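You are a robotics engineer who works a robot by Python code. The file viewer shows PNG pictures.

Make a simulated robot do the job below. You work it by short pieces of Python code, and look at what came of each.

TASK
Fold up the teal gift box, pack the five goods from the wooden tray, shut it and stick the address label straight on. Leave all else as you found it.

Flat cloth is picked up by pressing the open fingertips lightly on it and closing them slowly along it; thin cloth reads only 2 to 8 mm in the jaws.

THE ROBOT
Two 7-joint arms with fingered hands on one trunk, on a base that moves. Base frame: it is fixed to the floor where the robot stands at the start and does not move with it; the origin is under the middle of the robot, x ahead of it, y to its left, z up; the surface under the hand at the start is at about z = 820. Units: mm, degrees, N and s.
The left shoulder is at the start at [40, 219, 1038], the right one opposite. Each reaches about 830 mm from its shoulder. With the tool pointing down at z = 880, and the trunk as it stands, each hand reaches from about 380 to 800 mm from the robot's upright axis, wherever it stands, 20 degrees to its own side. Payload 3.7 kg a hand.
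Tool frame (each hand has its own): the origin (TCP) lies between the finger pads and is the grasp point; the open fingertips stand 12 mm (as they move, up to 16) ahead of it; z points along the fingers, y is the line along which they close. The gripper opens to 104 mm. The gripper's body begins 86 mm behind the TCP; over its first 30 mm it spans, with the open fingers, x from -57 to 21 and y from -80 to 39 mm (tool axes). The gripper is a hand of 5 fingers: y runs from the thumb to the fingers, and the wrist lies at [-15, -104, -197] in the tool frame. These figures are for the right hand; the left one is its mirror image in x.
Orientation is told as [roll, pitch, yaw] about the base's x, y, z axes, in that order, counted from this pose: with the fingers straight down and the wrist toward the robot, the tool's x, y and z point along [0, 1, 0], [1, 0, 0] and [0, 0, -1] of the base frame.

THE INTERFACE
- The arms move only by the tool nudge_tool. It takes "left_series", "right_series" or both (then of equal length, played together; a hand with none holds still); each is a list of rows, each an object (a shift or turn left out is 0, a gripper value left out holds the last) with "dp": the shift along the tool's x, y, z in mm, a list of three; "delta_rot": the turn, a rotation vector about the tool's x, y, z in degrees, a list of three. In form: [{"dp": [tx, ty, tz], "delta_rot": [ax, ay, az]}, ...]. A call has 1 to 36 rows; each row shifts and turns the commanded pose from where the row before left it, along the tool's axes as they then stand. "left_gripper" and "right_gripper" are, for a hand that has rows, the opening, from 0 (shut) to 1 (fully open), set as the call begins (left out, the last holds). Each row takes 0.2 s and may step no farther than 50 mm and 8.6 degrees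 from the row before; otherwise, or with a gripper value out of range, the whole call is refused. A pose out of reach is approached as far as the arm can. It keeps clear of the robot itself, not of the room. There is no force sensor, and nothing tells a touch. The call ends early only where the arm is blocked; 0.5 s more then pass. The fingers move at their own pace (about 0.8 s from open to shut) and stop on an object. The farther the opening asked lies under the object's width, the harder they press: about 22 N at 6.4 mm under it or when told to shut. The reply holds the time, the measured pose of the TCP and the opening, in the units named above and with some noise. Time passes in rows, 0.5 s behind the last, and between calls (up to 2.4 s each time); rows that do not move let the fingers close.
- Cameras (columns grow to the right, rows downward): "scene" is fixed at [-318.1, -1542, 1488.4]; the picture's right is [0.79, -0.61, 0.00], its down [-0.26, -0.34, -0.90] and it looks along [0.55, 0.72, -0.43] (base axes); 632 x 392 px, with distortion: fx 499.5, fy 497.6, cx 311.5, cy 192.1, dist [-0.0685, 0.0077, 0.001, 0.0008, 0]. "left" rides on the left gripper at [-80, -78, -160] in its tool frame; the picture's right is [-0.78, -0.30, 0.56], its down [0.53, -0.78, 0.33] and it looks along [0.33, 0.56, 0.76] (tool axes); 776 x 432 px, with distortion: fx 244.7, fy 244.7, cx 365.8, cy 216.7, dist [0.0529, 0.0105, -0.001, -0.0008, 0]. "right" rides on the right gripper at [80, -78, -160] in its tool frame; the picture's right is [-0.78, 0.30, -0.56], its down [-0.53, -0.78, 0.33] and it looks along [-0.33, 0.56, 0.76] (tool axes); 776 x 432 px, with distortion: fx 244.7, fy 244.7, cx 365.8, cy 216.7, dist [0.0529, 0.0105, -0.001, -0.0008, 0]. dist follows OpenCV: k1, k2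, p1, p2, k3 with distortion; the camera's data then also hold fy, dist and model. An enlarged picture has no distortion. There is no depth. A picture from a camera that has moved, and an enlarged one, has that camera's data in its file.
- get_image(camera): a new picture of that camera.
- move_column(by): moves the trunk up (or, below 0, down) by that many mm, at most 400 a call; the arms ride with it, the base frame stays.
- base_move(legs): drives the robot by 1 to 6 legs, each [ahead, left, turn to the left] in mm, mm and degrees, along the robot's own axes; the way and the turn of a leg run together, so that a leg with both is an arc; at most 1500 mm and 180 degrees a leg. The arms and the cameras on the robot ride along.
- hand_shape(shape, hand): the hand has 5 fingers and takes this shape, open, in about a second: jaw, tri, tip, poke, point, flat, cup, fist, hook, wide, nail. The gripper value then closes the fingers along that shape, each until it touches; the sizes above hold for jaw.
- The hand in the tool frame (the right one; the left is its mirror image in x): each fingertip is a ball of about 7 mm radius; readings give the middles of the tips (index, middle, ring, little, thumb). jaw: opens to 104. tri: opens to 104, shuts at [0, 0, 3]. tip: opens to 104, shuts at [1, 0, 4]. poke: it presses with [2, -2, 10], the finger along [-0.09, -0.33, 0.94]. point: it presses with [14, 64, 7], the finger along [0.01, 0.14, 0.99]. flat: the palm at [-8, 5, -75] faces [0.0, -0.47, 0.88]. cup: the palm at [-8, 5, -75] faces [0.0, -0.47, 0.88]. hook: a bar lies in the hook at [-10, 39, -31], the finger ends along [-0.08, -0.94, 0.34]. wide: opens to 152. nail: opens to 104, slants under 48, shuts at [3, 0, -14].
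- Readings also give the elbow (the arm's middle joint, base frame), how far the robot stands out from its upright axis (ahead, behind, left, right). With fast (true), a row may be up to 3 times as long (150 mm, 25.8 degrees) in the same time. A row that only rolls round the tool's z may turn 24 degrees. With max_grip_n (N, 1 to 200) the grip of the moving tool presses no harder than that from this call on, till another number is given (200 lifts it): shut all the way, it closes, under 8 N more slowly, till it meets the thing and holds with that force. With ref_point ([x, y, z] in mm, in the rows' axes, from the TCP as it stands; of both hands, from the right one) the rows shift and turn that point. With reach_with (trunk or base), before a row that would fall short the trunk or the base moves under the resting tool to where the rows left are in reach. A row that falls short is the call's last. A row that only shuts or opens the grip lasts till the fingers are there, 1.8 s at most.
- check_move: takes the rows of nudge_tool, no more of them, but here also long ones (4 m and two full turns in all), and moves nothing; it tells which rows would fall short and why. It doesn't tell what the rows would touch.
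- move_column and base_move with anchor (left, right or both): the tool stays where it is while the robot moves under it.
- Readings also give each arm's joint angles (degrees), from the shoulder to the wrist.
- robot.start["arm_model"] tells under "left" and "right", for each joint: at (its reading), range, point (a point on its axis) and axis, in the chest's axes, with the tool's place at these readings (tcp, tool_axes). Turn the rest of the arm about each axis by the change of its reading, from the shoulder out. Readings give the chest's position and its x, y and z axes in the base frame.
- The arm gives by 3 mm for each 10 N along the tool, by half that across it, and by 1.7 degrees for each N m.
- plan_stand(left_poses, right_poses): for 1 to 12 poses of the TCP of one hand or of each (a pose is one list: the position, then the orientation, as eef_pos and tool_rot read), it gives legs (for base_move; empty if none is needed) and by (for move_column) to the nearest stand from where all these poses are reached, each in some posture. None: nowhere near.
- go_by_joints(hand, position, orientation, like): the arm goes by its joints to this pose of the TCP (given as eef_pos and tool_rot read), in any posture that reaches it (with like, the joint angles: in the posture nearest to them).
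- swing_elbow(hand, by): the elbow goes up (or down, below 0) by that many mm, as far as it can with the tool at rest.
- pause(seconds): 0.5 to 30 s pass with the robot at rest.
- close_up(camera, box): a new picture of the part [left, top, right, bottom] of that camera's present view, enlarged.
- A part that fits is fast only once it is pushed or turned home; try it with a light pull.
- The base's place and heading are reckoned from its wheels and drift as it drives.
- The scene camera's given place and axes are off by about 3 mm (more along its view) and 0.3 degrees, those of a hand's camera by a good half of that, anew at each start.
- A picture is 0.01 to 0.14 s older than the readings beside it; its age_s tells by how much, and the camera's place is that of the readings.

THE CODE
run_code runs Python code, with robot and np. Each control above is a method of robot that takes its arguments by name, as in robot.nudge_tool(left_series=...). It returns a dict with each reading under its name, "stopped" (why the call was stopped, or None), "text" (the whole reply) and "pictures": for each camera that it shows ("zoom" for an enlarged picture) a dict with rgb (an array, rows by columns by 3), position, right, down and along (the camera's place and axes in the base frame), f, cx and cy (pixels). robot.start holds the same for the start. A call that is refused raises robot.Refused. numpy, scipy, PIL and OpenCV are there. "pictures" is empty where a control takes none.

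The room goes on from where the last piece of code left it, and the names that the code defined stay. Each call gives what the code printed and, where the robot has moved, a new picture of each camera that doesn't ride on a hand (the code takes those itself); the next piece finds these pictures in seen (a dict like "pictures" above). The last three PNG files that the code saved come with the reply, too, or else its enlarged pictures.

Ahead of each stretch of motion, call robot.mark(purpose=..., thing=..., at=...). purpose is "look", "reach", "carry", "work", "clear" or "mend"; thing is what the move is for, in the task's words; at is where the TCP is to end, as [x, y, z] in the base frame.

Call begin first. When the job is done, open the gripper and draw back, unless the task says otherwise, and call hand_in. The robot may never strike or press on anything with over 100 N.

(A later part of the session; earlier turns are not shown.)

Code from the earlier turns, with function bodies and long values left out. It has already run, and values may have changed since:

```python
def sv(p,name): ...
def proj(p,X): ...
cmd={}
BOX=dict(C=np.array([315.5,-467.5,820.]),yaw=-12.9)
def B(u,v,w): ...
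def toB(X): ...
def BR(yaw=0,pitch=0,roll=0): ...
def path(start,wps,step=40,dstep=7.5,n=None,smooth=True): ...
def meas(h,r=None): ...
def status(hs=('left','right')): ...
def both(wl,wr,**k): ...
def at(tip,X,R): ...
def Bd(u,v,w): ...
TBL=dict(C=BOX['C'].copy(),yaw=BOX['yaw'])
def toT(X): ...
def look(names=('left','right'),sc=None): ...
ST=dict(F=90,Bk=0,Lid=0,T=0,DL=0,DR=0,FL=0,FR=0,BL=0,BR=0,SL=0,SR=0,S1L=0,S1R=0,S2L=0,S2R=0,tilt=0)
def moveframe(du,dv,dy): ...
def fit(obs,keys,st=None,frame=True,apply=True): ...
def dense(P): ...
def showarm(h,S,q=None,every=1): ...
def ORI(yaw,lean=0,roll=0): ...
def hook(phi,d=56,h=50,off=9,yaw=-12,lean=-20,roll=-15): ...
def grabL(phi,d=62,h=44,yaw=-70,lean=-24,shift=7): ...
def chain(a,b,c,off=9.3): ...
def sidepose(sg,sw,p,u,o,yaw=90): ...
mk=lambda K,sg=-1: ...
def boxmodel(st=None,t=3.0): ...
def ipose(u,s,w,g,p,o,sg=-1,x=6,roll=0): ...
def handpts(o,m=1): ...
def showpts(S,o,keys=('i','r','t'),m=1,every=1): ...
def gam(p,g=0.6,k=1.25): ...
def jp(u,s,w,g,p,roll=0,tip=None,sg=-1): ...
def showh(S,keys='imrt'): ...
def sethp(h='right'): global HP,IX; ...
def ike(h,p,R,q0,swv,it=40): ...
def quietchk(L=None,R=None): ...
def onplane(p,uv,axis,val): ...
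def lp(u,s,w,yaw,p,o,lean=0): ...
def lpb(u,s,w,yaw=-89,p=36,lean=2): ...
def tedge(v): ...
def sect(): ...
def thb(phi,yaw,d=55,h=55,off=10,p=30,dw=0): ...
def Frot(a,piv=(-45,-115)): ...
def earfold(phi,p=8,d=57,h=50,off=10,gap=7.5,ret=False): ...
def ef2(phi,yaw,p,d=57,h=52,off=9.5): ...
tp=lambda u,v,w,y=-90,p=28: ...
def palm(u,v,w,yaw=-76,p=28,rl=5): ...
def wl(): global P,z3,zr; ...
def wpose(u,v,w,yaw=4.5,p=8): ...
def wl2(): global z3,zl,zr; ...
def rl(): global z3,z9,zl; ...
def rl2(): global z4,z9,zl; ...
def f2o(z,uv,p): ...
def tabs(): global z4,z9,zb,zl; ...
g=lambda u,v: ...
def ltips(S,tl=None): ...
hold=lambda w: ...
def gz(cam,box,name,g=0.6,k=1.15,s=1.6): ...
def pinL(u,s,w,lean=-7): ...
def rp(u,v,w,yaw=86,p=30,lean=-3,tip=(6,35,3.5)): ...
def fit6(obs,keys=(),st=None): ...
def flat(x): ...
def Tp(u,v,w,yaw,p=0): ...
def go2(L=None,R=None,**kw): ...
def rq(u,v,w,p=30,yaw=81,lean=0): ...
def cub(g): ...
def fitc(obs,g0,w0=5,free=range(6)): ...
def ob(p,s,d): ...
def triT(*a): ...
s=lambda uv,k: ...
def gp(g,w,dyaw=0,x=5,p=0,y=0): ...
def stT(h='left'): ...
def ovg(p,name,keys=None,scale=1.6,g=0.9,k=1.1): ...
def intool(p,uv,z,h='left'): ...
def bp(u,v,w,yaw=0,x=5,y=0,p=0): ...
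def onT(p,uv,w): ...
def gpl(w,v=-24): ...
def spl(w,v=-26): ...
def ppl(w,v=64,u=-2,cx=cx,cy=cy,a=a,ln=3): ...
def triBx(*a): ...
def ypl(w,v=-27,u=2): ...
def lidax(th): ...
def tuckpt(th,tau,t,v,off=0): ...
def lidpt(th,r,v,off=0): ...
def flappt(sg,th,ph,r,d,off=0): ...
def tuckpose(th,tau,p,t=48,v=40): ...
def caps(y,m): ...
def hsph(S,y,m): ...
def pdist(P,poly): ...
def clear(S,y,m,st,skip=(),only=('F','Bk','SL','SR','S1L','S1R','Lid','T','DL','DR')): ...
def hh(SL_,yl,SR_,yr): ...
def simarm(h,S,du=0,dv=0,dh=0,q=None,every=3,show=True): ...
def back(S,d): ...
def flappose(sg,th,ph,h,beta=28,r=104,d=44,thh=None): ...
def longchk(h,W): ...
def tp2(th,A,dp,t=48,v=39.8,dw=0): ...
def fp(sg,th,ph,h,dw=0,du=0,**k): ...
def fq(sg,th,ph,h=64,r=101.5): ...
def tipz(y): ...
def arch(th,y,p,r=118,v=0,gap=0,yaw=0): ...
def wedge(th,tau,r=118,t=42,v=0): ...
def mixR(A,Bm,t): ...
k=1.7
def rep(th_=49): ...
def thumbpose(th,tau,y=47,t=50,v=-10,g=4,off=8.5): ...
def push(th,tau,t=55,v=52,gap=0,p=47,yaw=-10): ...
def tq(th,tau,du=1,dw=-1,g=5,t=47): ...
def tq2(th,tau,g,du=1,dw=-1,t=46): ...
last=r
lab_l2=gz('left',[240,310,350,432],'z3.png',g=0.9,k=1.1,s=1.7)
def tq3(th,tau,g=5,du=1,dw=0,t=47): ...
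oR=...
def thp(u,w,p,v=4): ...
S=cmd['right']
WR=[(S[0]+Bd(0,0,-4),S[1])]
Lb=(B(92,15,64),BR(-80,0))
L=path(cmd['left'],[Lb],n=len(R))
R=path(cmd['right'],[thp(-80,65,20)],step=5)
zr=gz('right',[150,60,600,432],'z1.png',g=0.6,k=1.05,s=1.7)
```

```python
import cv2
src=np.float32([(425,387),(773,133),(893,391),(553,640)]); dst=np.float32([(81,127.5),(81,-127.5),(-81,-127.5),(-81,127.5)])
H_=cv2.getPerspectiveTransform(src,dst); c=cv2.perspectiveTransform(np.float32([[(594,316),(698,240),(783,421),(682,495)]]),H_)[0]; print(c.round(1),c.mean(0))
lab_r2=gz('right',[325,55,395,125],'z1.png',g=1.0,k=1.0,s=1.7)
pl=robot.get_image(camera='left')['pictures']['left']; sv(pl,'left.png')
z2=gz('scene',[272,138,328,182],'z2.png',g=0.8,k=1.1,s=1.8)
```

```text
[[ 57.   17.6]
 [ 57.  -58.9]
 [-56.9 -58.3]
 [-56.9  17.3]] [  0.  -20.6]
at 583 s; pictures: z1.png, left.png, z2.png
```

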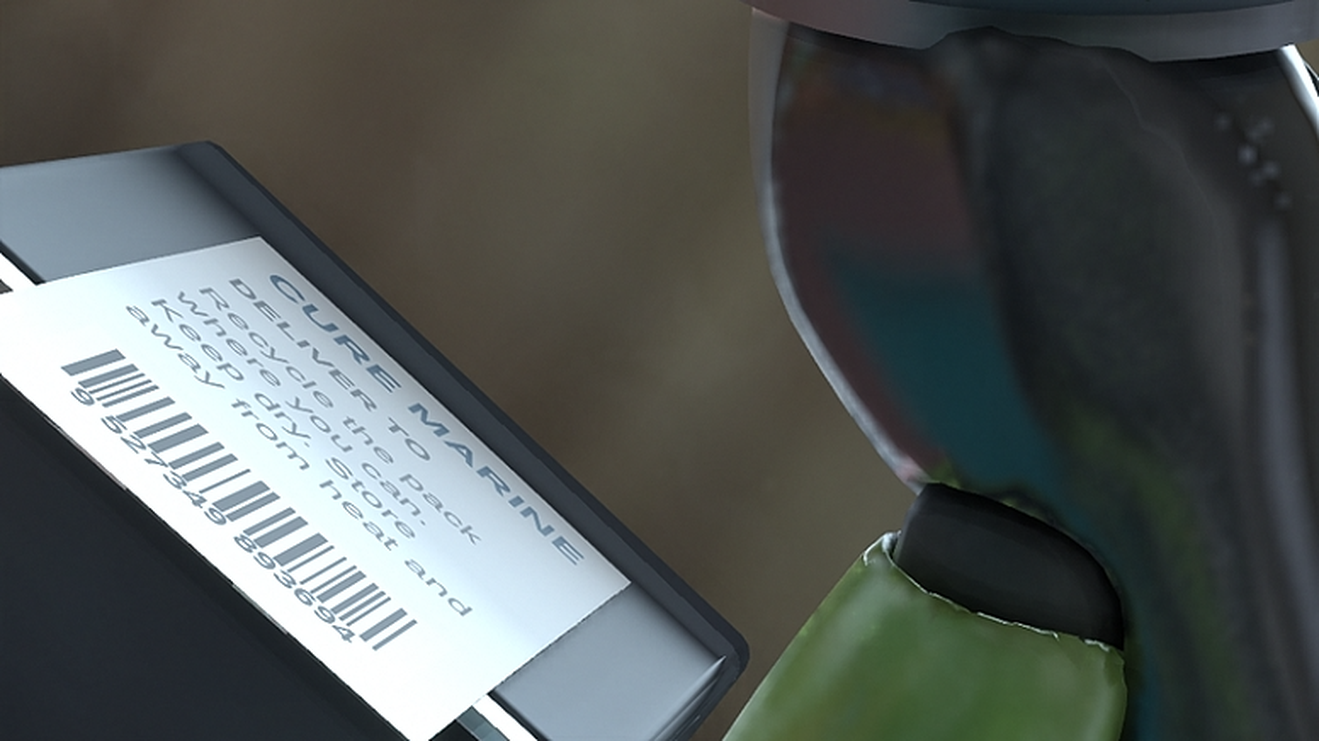

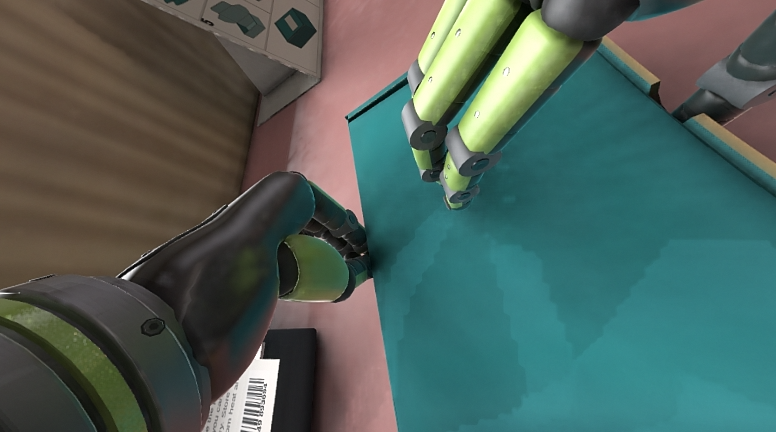

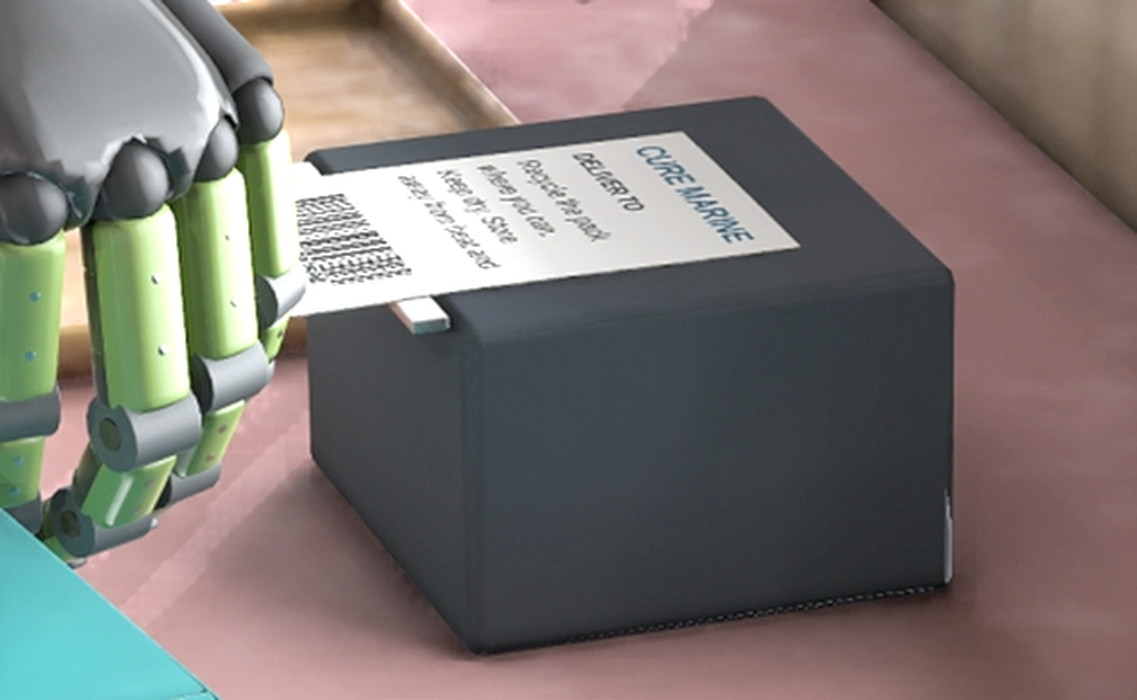

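```python
ST.update({'F':89.5,'Lid':91,'T':89}); print(toT(BOX['C']),BOX['yaw']-TBL['yaw'])
def dclear(S,y,m=-1):
    P,Rr,N=hsph(S,y,m); T=np.array([toT(B(*p)) for p in P]); out=[]
    for n,lo,hi in (('disp',(338,240,0),(440,362,74.5)),('lab',(305,263,74),(338,339,75)),('bar',(331,251,71),(338,351,74))):
        d=np.linalg.norm(np.maximum(0,np.maximum(np.array(lo)-T,T-np.array(hi))),axis=1)-Rr; i=np.argmin(d); out.append((round(float(d[i])),n,str(N[i])))
    return out
G=Tp(317,300,81,0,45); PG=Tp(290,300,122,0,43)
S=cmd['left']
WL=[(S[0]+Bd(6,2,22),S[1]),(B(112,45,125),mixR(S[1],PG[1],0.3)),(Tp(275,280,135,0)[0],mixR(S[1],PG[1],0.75)),PG]
Rw=(B(10,-200,160),BR(70,-15)); S=cmd['right']
WR=[(S[0]+Bd(-12,0,4),S[1]),(B(-58,-25,125),mixR(S[1],Rw[1],0.15)),(B(-30,-130,155),mixR(S[1],Rw[1],0.6)),Rw]
L,R=both(WL,WR,step=30); print(len(L),quietchk(L,R))
for a,b in zip(L,R): print(toT(a[0]).round(),clear(a,22,-1,{})[0],min(dclear(a,22)),'|',toB(b[0]).round(),clear(b,48,1,{})[0],hh(a,22,b,48))
for x in (Tp(303,300,88,0,45),G): print(clear(x,22,-1,{}),dclear(x,22))
longchk('left',WL+[G,Tp(295,300,200,0,55)]); showarm('left',L+[G],every=3)
```

```text
[137.4 170.5   0. ] 8.374168919255402
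12 every row is in reach
[233. 203.  90.] (6, 'Bk', 't') (69, 'lab', 'f') | [-53.   0.  96.] (9, 'F', 't') (71, 'c', 'p')
[236. 210. 106.] (16, 'Bk', 't') (67, 'lab', 'f') | [-58. -17. 119.] (19, 'F', 't') (75, 'c', 'p')
[238. 220. 117.] (25, 'Bk', 't') (67, 'lab', 'f') | [-56. -35. 130.] (26, 'F', 't') (84, 'c', 'p')
[241. 230. 124.] (31, 'Bk', 't') (65, 'lab', 'f') | [-52. -55. 139.] (30, 'F', 't') (99, 'c', 'p')
[246. 239. 128.] (35, 'Bk', 't') (63, 'lab', 'f') | [-46. -77. 145.] (35, 'F', 't') (116, 'c', 'p')
[252. 249. 131.] (40, 'Bk', 't') (62, 'lab', 'f') | [ -40. -100.  150.] (39, 'S1R', 't') (133, 'c', 'f')
[260. 260. 133.] (46, 'Bk', 't') (61, 'lab', 'f') | [ -33. -121.  154.] (49, 'S1R', 't') (146, 'c', 'f')
[267. 269. 134.] (51, 'Bk', 't') (61, 'lab', 'f') | [ -27. -139.  156.] (63, 'S1R', 't') (155, 'c', 'f')
[274. 278. 135.] (53, 'Bk', 't') (57, 'lab', 't') | [ -19. -156.  158.] (75, 'S1R', 'f') (163, 'c', 'f')
[280. 286. 134.] (48, 'Bk', 't') (51, 'lab', 't') | [ -10. -172.  159.] (76, 'S1R', 'f') (168, 'c', 'f')
[285. 293. 129.] (41, 'Bk', 't') (43, 'lab', 't') | [  -0. -186.  160.] (79, 'S1R', 'f') (171, 'c', 'f')
[290. 300. 122.] (33, 'Bk', 't') (33, 'lab', 't') | [  10. -200.  160.] (82, 'S1R', 'f') (172, 'c', 'f')
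[(18, 'Bk', 't'), (18, 'Lid', 't'), (19, 'SL', 't')] [(24, 'disp', 'f'), (8, 'lab', 't'), (21, 'bar', 'f')]
[(18, 'Bk', 'w'), (18, 'S1L', 'w'), (18, 'SL', 'w')] [(12, 'disp', 'f'), (3, 'lab', 't'), (12, 'bar', 'f')]
every row is in reach
left fingertips at the last pose, as now bent (base frame): [[533.0, -228.0, 1021.0], [536.0, -210.0, 1021.0], [539.0, -193.0, 1024.0], [534.0, -176.0, 1033.0], [530.0, -218.0, 1018.0]]
0 [99. 18. 90.] [ 74.  25. -83.  72.  94. -51. -29.] 0.0 elbow [ -1. 510. 313.] wrist [210. 308. 286.]
3 [111.  44. 124.] [ 71.  37. -80.  92.  65. -41.   6.] 0.0 elbow [-33. 569. 308.] wrist [151. 340. 297.]
6 [134.  70. 133.] [ 58.  40. -70. 101.  27. -42.  38.] 0.0 elbow [-65. 586. 263.] wrist [110. 351. 271.]
9 [158.  94. 134.] [ 44.  36. -58. 103.  -5. -50.  59.] 0.0 elbow [-94. 567. 203.] wrist [ 86. 337. 233.]
12 [197. 102.  81.] [ 34.  24. -52.  87. -36. -46.  79.] 0.0 elbow [-112.  513.  152.] wrist [104. 315. 147.]
at 583 s; pictures: scene
```

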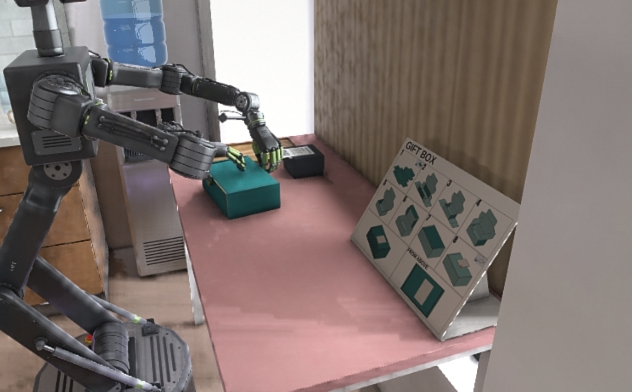

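```python
robot.mark(purpose='reach',thing='address label',at=[float(x) for x in G[0]])
go2(L,R,lg=0.2,quiet=True); stT('left')
P=look()
lab_l3=gz('left',[300,170,480,330],'z1.png',g=0.8,k=1.1,s=1.7)
z2=gz('scene',[195,120,335,225],'z2.png',g=0.6,k=1.1,s=1.9)
```

```text
left T [288.9 298.7 122.7] err [-1.1 -1.3  0.7] rpy [  0.2 -43.1  -0.1] w 29.9
[[307.8, 292.6, 134.6], [308.3, 309.6, 135.1], [305.7, 326.2, 137.4], [299.7, 341.5, 149.2], [274.4, 299.1, 104.4]]
at 587 s; pictures: scene, right.png, z1.png, z2.png
```

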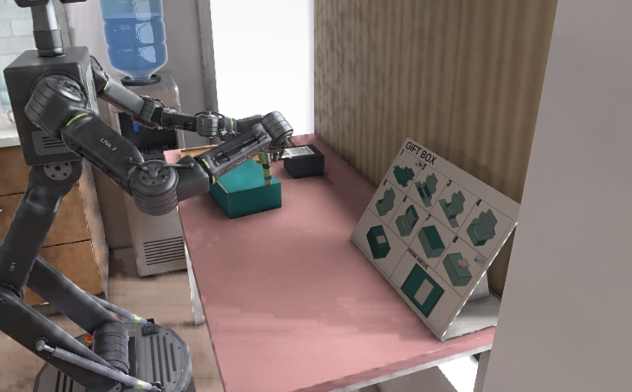

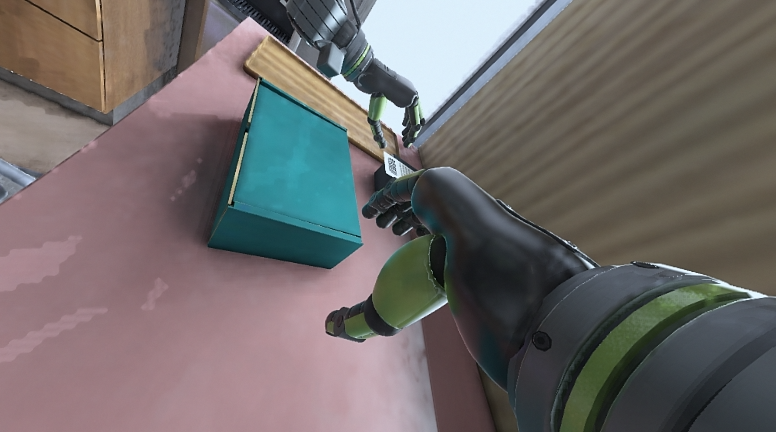

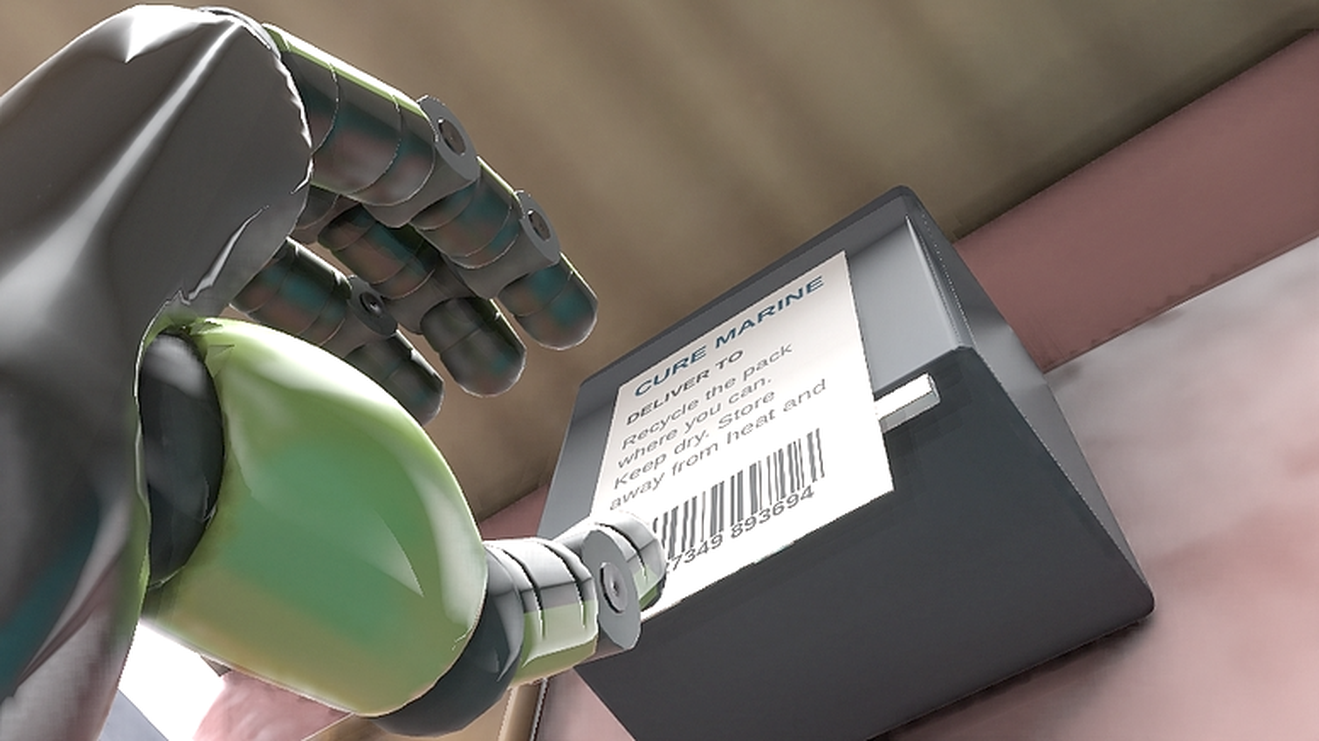

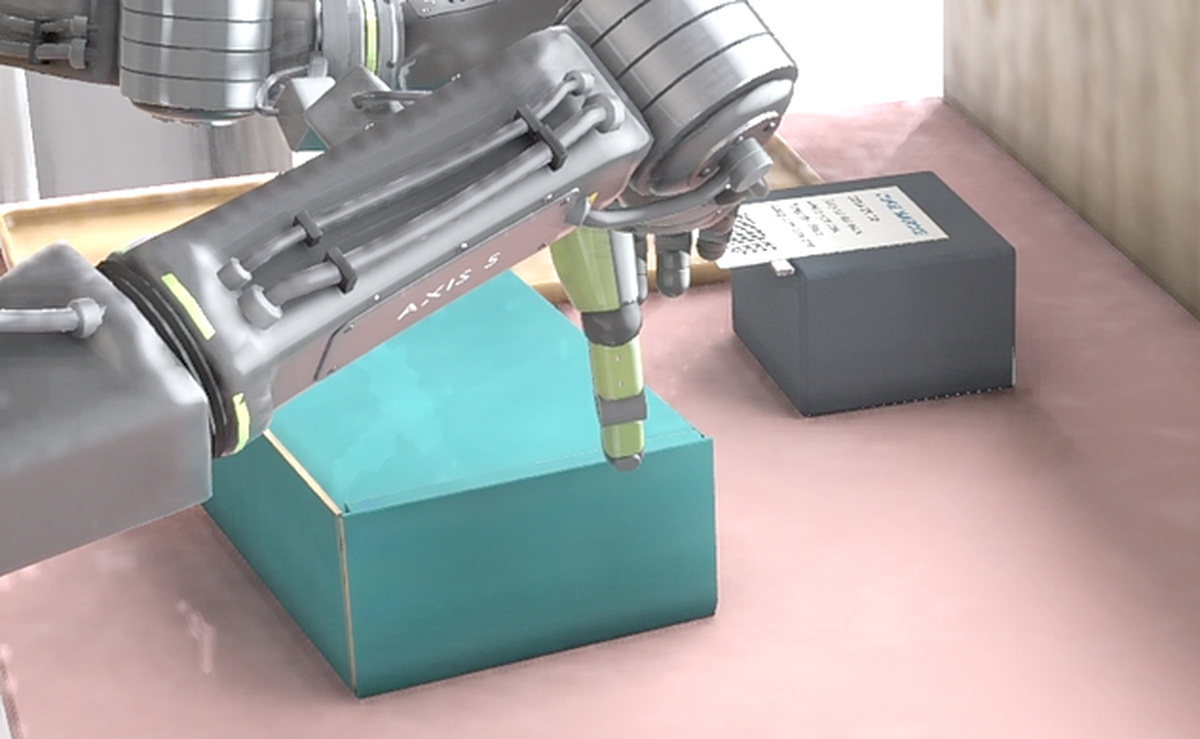

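```python
lab_r3=gz('right',[350,100,430,190],'z1.png',g=0.8,k=1.1,s=1.7)
box_r=gz('right',[195,65,385,280],'z2.png',g=0.6,k=1.1,s=1.7)
print('nearR',triT((lab_l2,s((696,268),k)),(lab_l3,s((893,490),k))))
print('nearR+r2',triT((lab_l2,s((696,268),k)),(lab_l3,s((893,490),k)),(lab_r2,s((425,741),k))))
print('barR',triT((lab_l2,s((572,160),k)),(lab_l3,s((938,389),k))))
print('farR',triT((lab_r2,s((630,583),k)),(lab_l3,s((845,251),k))),'farL',triT((lab_r2,s((260,237),k)),(lab_l3,s((621,387),k))))
for w in (70,73,75,77): print(w,[onT(lab_l3,s(uv,k),w).round(1).tolist() for uv in [(893,490),(845,251),(621,387),(645,612)]])
```

```text
nearR (array([306.4, 264.3,  75.4]), [2.3, 2.3])
nearR+r2 (array([303.8, 263.5,  77.5]), [2.1, 2.7, 0.6])
barR (array([334.5, 252.2,  72.9]), [1.8, 1.8])
farR (array([396.1, 261.7,  83.2]), [0.5, 0.5]) farL (array([401.6, 334.2,  81.4]), [0.3, 0.3])
70 [[312.7, 268.0, 70.0], [432.4, 267.7, 70.0], [433.0, 347.2, 70.0], [315.1, 325.6, 70.0]]
73 [[307.8, 266.8, 73.0], [424.4, 266.5, 73.0], [425.0, 343.9, 73.0], [310.1, 322.8, 73.0]]
75 [[304.5, 265.9, 75.0], [419.1, 265.6, 75.0], [419.6, 341.7, 75.0], [306.8, 321.0, 75.0]]
77 [[301.2, 265.1, 77.0], [413.7, 264.8, 77.0], [414.3, 339.5, 77.0], [303.5, 319.1, 77.0]]
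at 587 s; pictures: z1.png, z2.png
```

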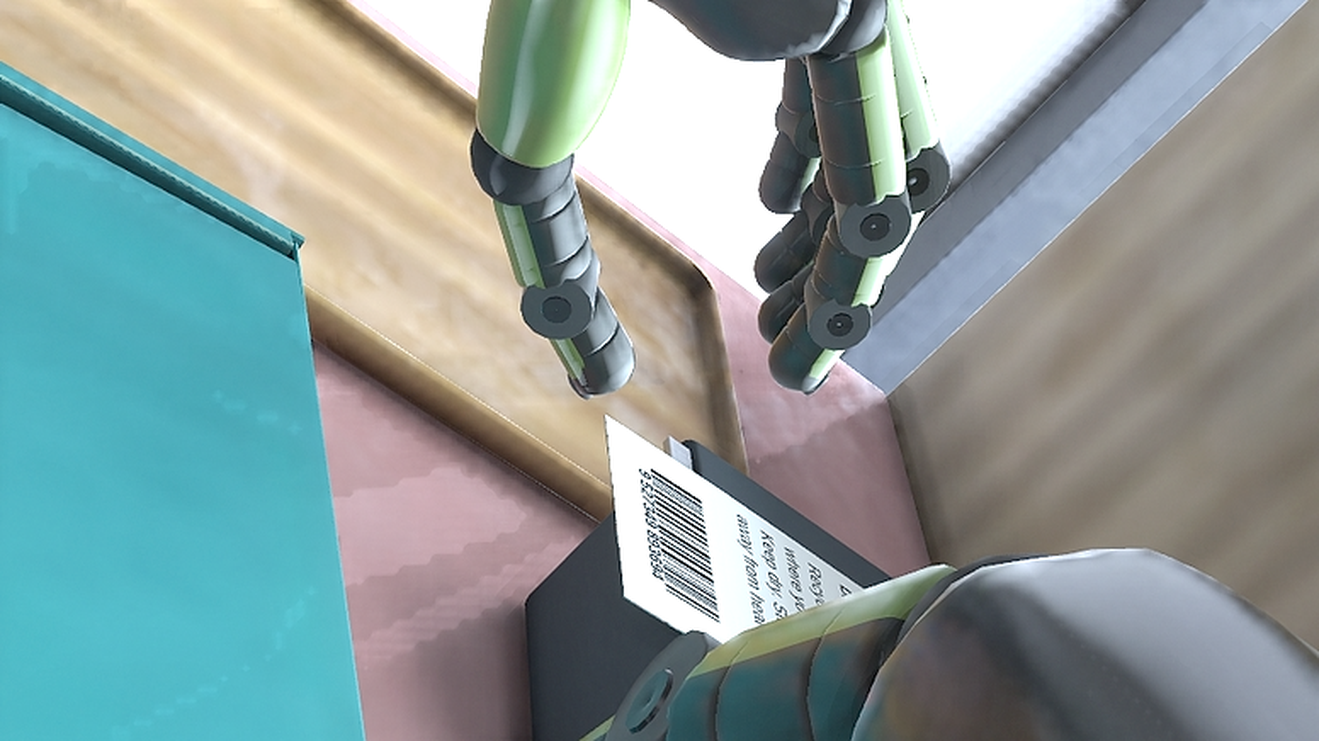

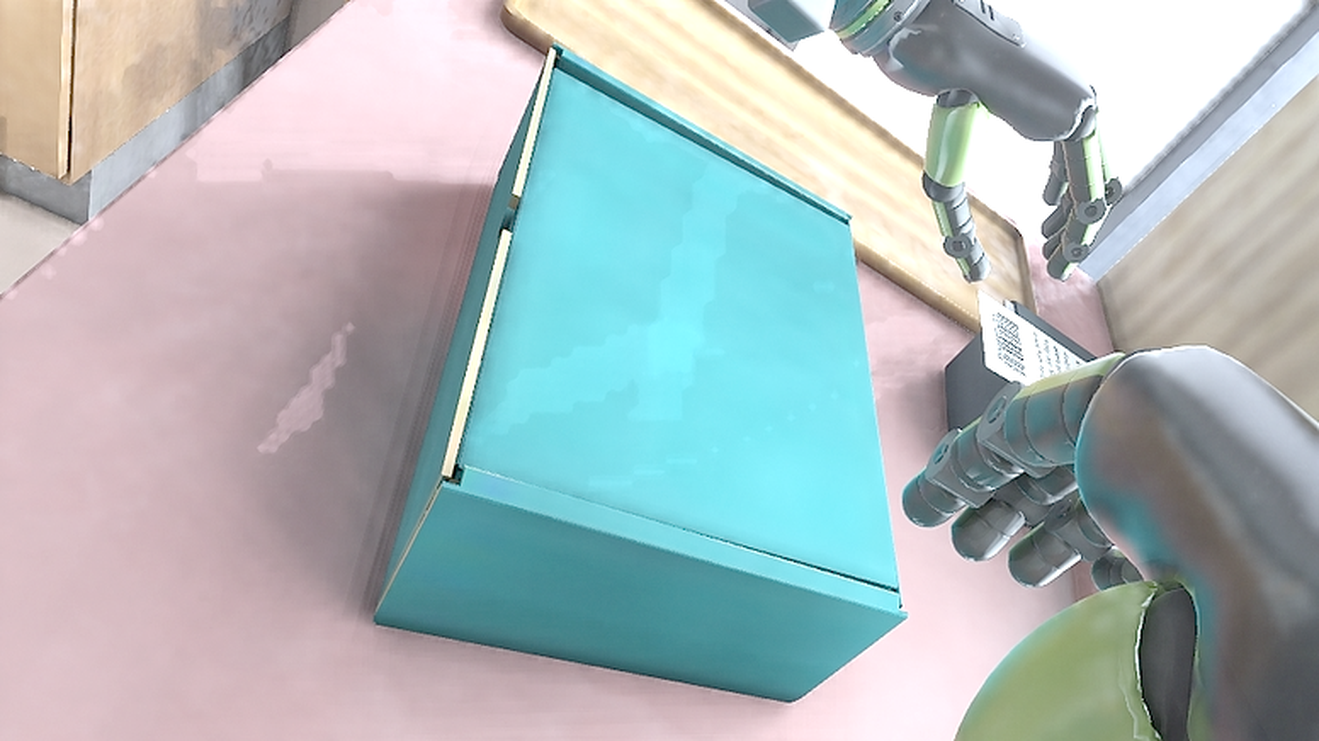

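```python
print('nearR',triT((lab_r3,s((624,597),k)),(lab_l3,s((893,490),k))), onT(lab_r3,s((606,415),k),75).round(1),onT(lab_r3,s((624,597),k),75).round(1))
G=Tp(317.5,302.5,79,0,46)
L=path(cmd['left'],[Tp(297,302,95,0,45),Tp(305,302.5,82,0,46),G],step=12); print(len(L),quietchk(L,None),[(min(dclear(x,22)),clear(x,22,-1,{})[0]) for x in L])
go2(L,None,quiet=True); stT('left')
zl=gz('left',[300,170,480,330],'z1.png',g=0.8,k=1.1,s=1.7)
zr=gz('right',[350,115,430,190],'z2.png',g=0.8,k=1.1,s=1.7)
```

```text
nearR (array([307.7, 266.7,  72.6]), [0.4, 0.4]) [305.1 337.2  75. ] [304.7 261.9  75. ]
5 every row is in reach [((24, 'lab', 't'), (24, 'Bk', 't')), ((17, 'lab', 't'), (18, 'Bk', 't')), ((11, 'lab', 't'), (16, 'Bk', 't')), ((8, 'lab', 't'), (17, 'Bk', 't')), ((5, 'lab', 't'), (14, 'S1L', 'w'))]
left T [316.7 299.6  80. ] err [-0.8 -2.9  1. ] rpy [  0.3 -45.8  -0.1] w 29.9
[[335.0, 293.5, 92.8], [335.4, 310.5, 93.3], [332.7, 327.1, 95.5], [326.1, 342.4, 107.0], [303.1, 300.0, 61.0]]
at 589 s; pictures: scene, z1.png, z2.png
```

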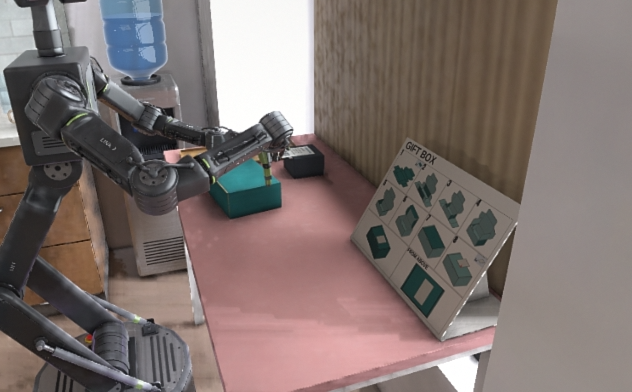

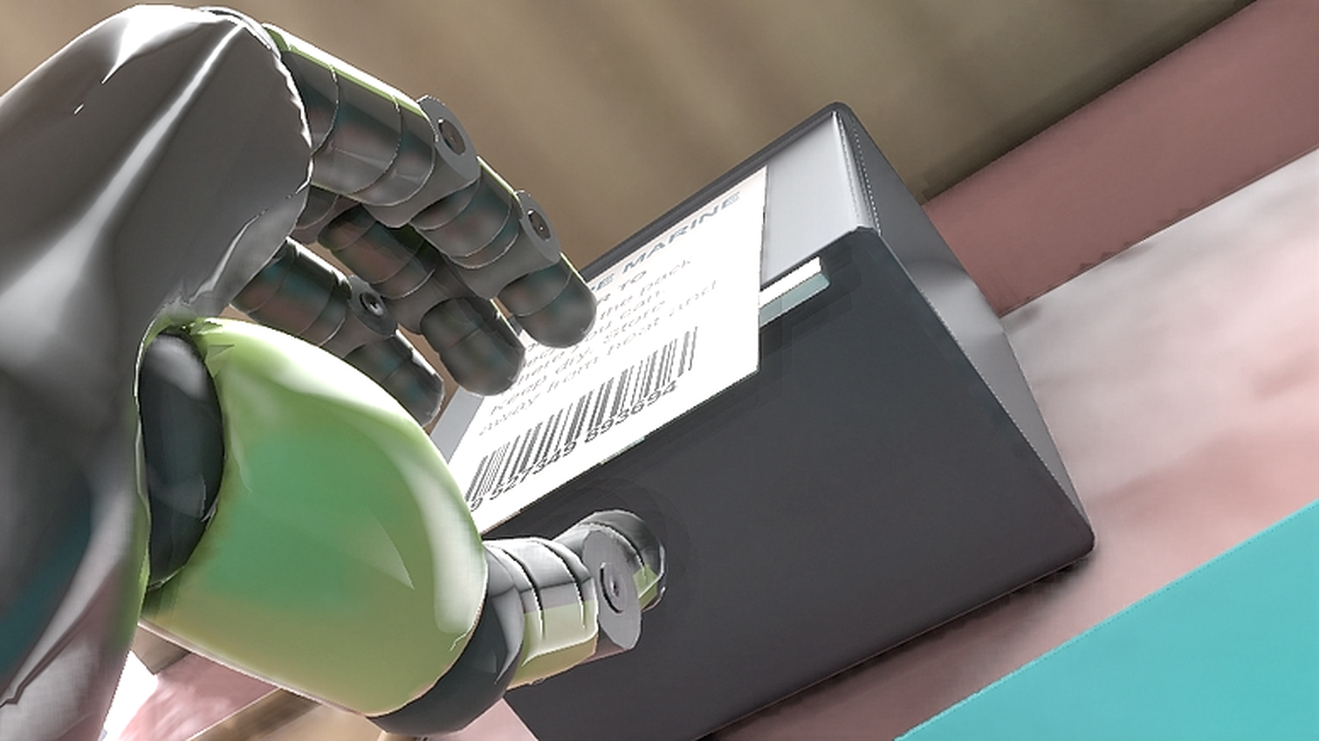

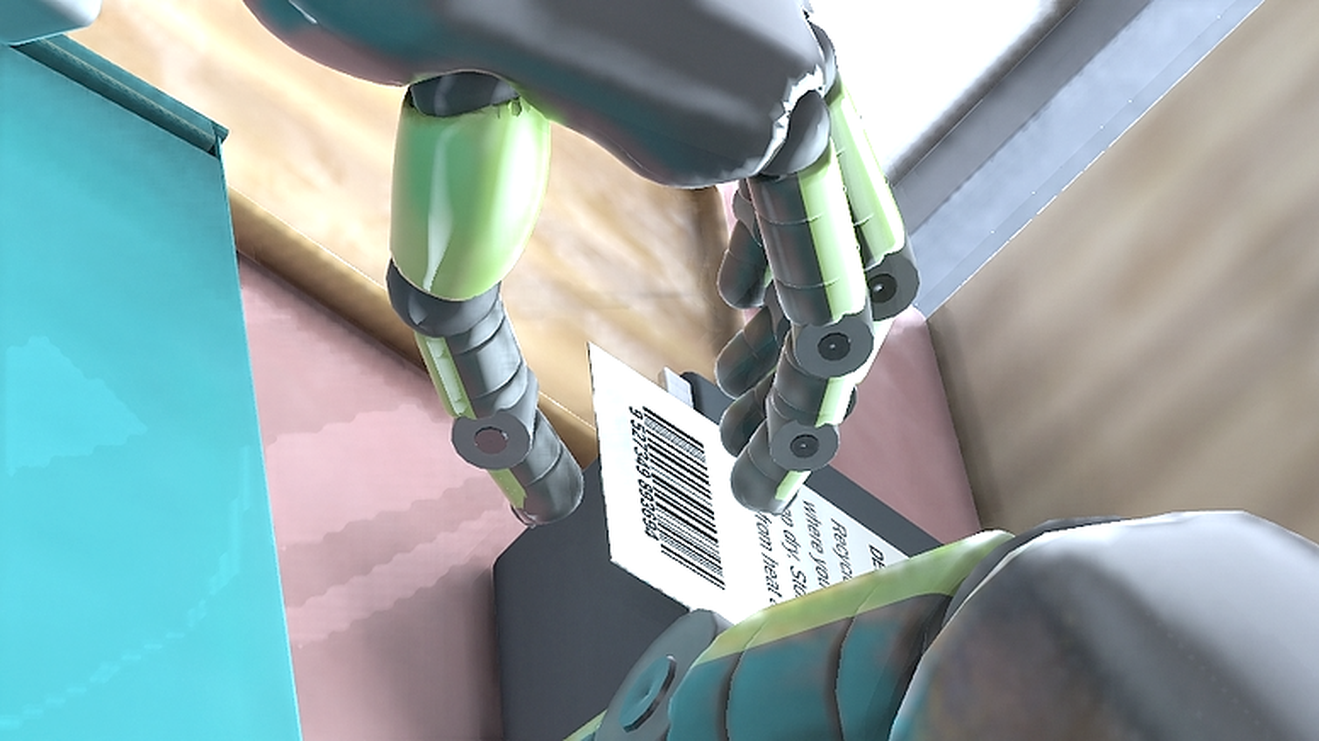

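```python
p_,R_=meas('left'); T_=p_+np.array(last['left_fingertips'])@R_.T
print('right cam px thumb,index',(proj(zr,T_[4])*k).round(),(proj(zr,T_[0])*k).round(),'left cam',(proj(zl,T_[4])*k).round(),(proj(zl,T_[0])*k).round())
print('nearR',triT((zr,s((611,560),k)),(zl,s((758,371),k))))
print('thumb',triT((zr,s((549,488),k)),(zl,s((620,555),k))),'index',triT((zr,s((765,478),k)),(zl,s((556,305),k))))
```

```text
right cam px thumb,index [547. 489.] [762. 485.] left cam [620. 545.] [568. 296.]
nearR (array([306.4, 265.5,  73.8]), [0.6, 0.6])
thumb (array([304.2, 301.9,  59.7]), [0.7, 0.7]) index (array([336.5, 297.2,  92.5]), [0.3, 0.3])
at 589 s; pictures: none, as the robot has not moved
```

```python
G=Tp(320.5,304,79,0,46)
go2([G],None,quiet=True); stT('left')
go2([G],None,lg=0.0,max_grip_n=12,quiet=True); stT('left'); print(last['left_fingertips'])
zl=gz('left',[300,170,480,330],'z1.png',g=0.8,k=1.1,s=1.7)
zr=gz('right',[350,115,430,190],'z2.png',g=0.8,k=1.1,s=1.7)
```

```text
left T [319.7 302.   78.8] err [-0.8 -2.  -0.2] rpy [  0.3 -45.8  -0.1] w 29.9
[[338.0, 295.9, 91.6], [338.4, 312.9, 92.1], [335.8, 329.5, 94.3], [329.1, 344.8, 105.8], [306.1, 302.4, 59.8]]
left T [319.3 302.3  81.1] err [-1.2 -1.7  2.1] rpy [  0.4 -46.1  -0.4] w 1.5
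[[327.4, 296.2, 82.0], [327.2, 313.5, 83.8], [322.7, 329.5, 82.8], [312.2, 345.8, 91.4], [313.0, 302.1, 71.0]]
[[-6.1, 6.3, 5.2], [11.2, 7.4, 3.9], [27.2, 3.5, 1.4], [43.5, 2.3, -12.1], [-0.3, -11.6, 2.5]]
at 591 s; pictures: scene, z1.png, z2.png
```

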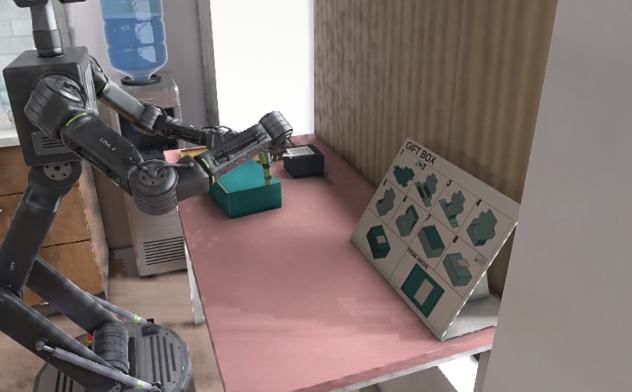

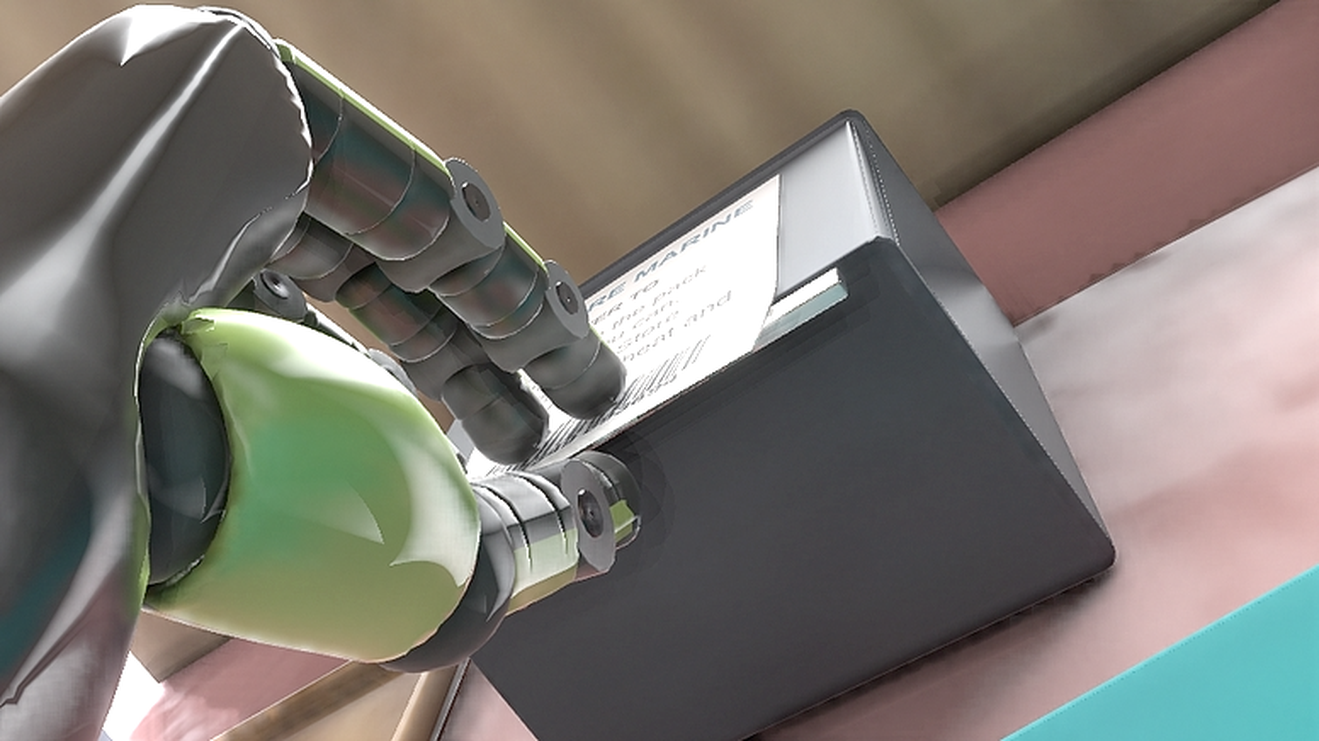

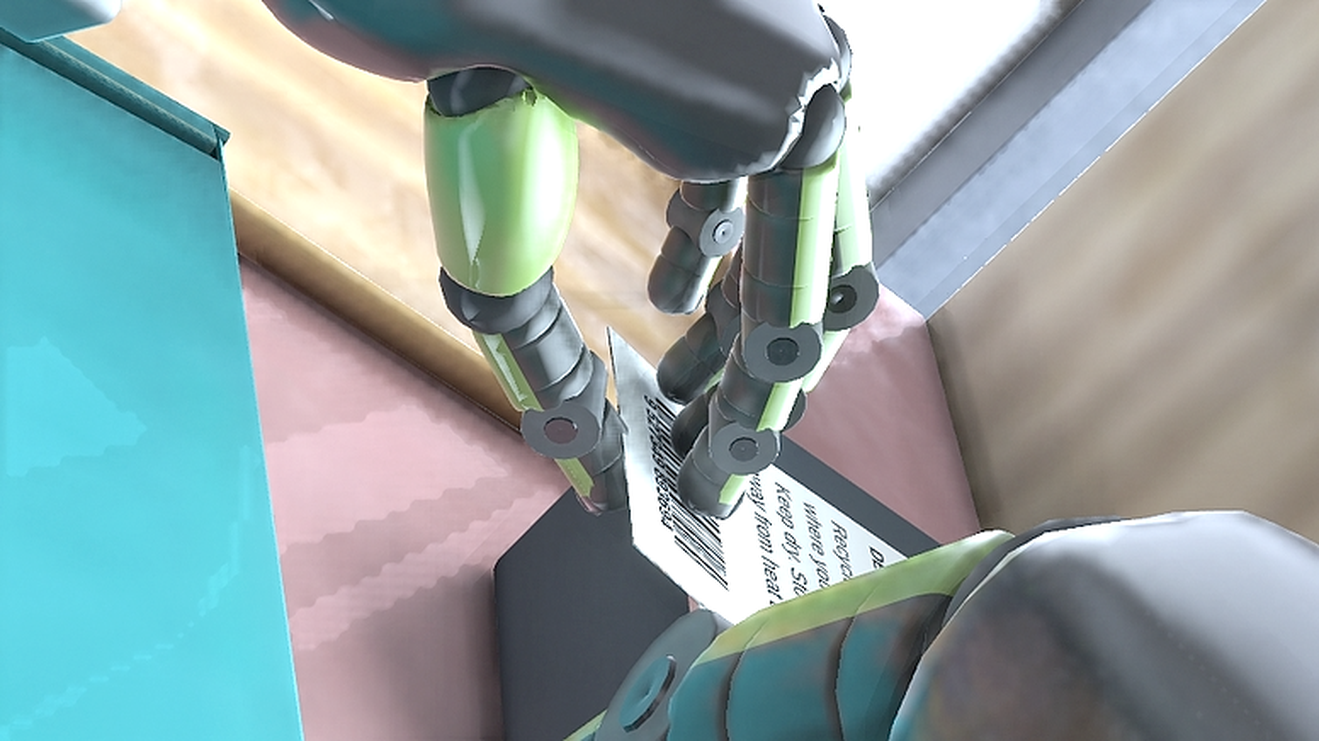

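```python
robot.mark(purpose='carry',thing='address label',at=[float(x) for x in B(-42,-20,110)])
L=path(cmd['left'],[Tp(318,304,90,0,47),Tp(312,304,112,0,50)],step=8)
go2(L,None,quiet=True,max_grip_n=12); stT('left'); print(last['left_fingertips'])
zl=gz('left',[300,170,480,330],'z1.png',g=0.8,k=1.1,s=1.7)
zr=gz('right',[350,105,440,195],'z2.png',g=0.8,k=1.1,s=1.7)
z3=gz('scene',[262,128,332,182],'z3.png',g=0.8,k=1.1,s=1.8)
```

```text
left T [310.9 302.2 110.9] err [-1.1 -1.8 -1.1] rpy [ -0.1 -50.    0. ] w 0.0
[[314.9, 296.8, 109.7], [316.5, 313.8, 113.6], [310.8, 328.9, 111.9], [302.8, 345.3, 121.0], [307.9, 301.9, 104.7]]
[[-5.4, 1.6, 3.8], [11.6, 5.6, 2.5], [26.7, 0.7, -0.8], [43.1, 2.5, -12.8], [-0.3, -6.7, 1.6]]
at 593 s; pictures: scene, z1.png, z2.png, z3.png
```

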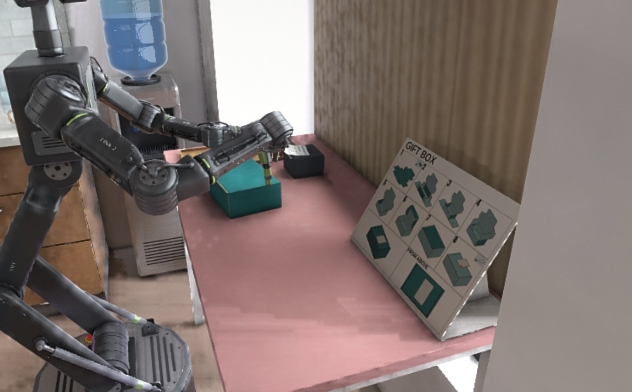

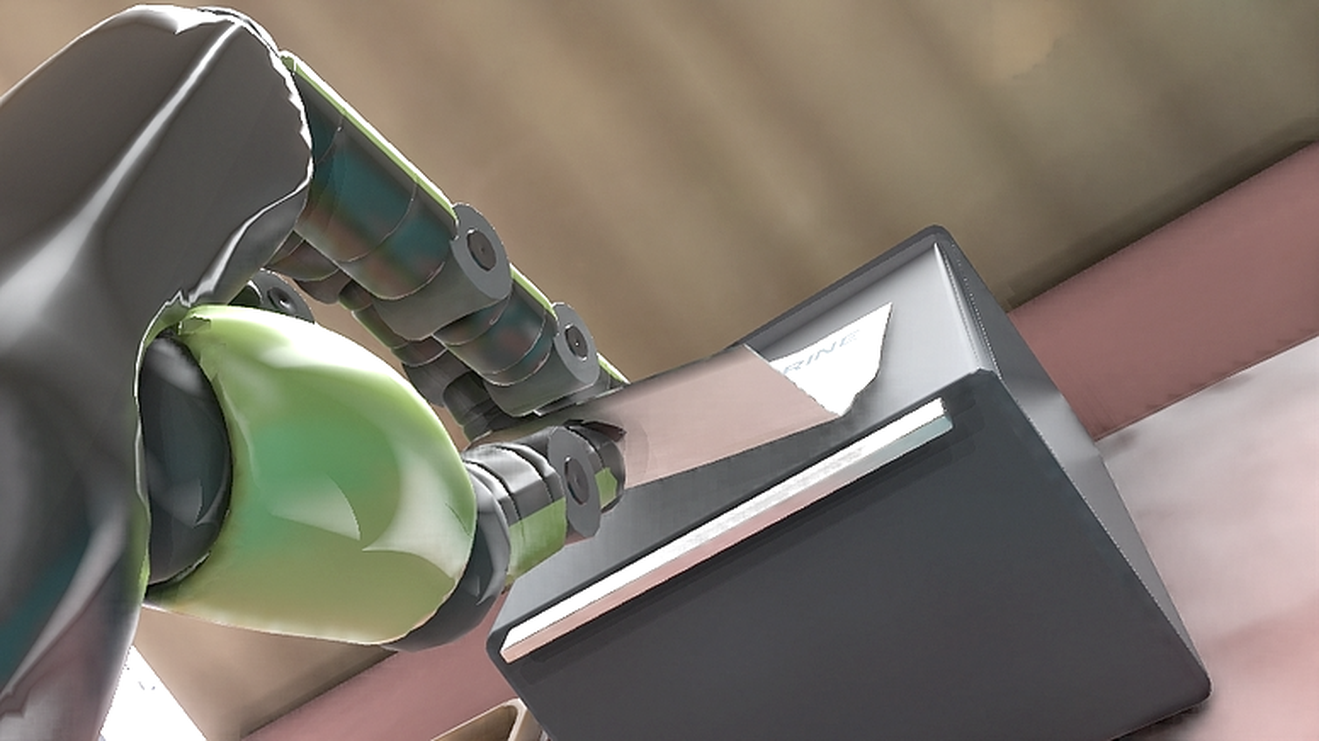

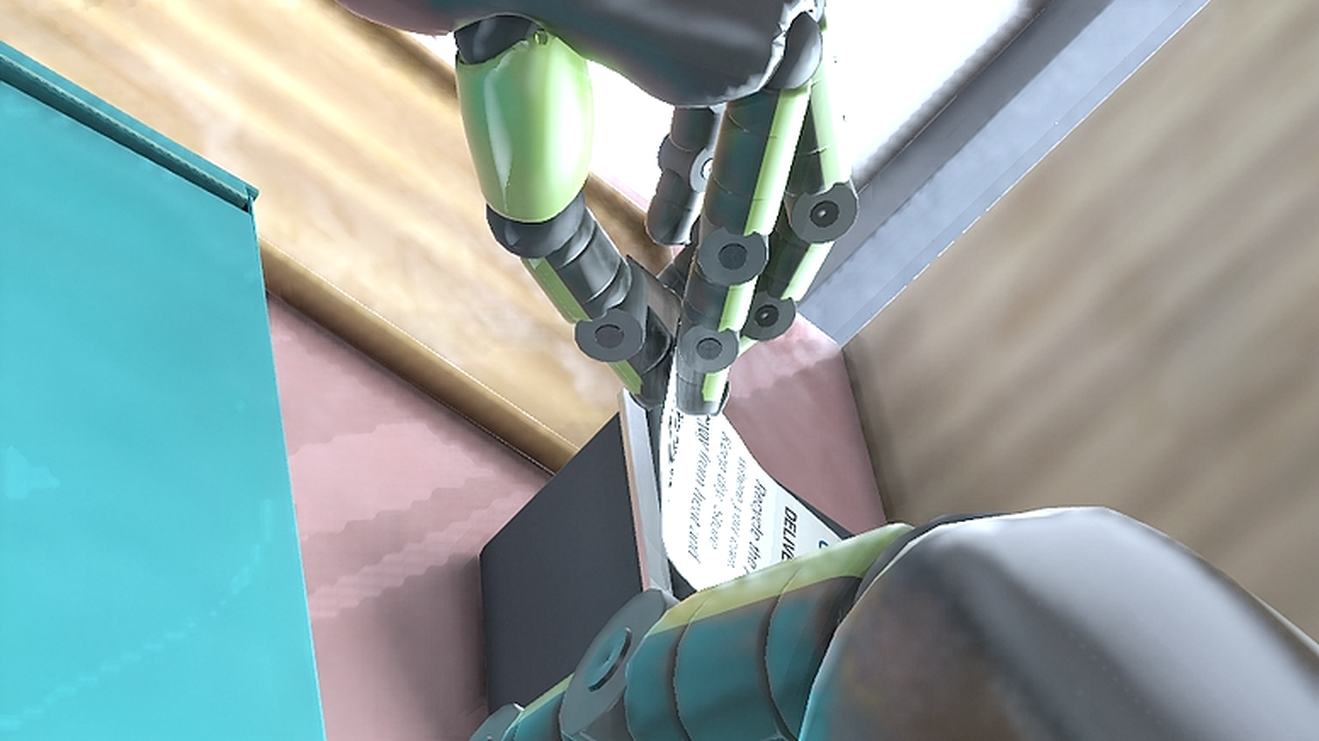

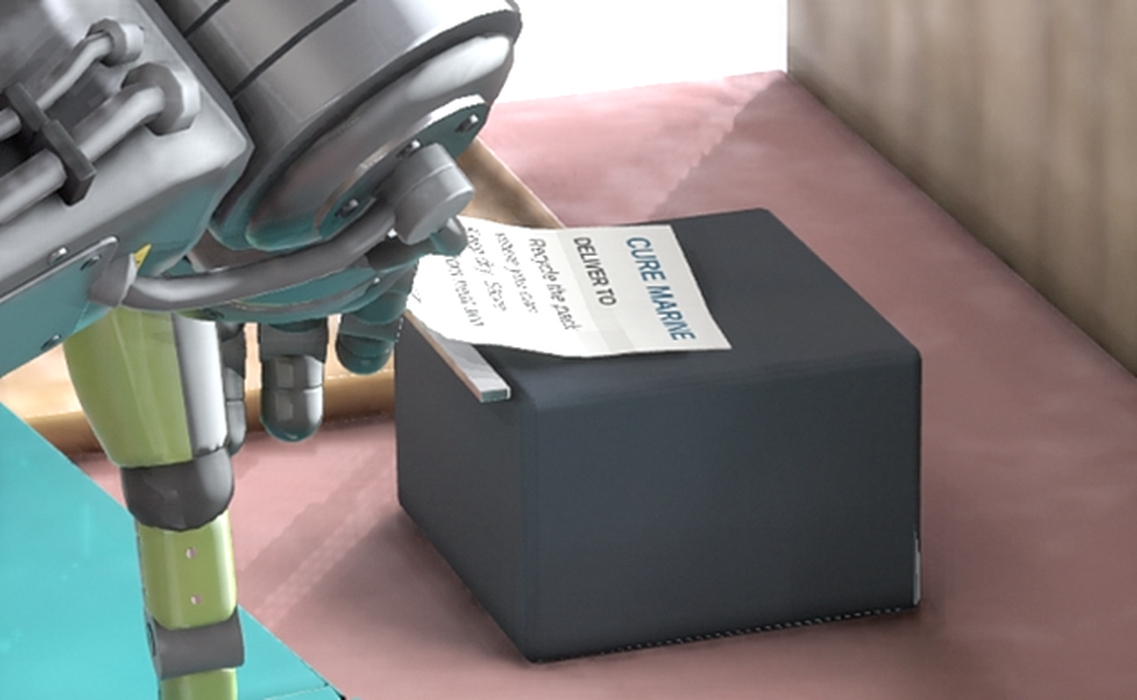

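```python
L=path(cmd['left'],[Tp(302,302,145,0,56),Tp(270,285,185,2,68)],step=16,dstep=5); print(quietchk(L,None),[clear(x,5,-1,{})[0] for x in L])
go2(L,None,quiet=True,max_grip_n=12); stT('left'); print(last['left_fingertips'])
P=look()
zl=gz('left',[300,150,520,350],'z1.png',g=0.8,k=1.1,s=1.7)
zr=gz('right',[350,60,490,195],'z2.png',g=0.8,k=1.1,s=1.7)
z3=gz('scene',[232,100,332,182],'z3.png',g=0.8,k=1.1,s=1.8)
```

```text
every row is in reach [(45, 'S1L', 'w'), (48, 'S1L', 'w'), (48, 'S1L', 'w'), (46, 'S1L', 'w'), (43, 'S1L', 'w'), (38, 'S1L', 'w')]
left T [270.  283.7 184.1] err [-0.  -1.3 -0.9] rpy [  0.6 -67.9   1.5] w 0.0
[[274.3, 278.5, 184.1], [274.0, 295.5, 188.4], [268.5, 310.4, 185.2], [257.5, 326.4, 191.4], [268.9, 283.4, 177.3]]
[[-5.4, 1.6, 3.8], [11.6, 5.6, 2.5], [26.7, 0.7, -0.8], [43.1, 2.5, -12.8], [-0.3, -6.7, 1.6]]
at 595 s; pictures: scene, z1.png, z2.png, z3.png
```

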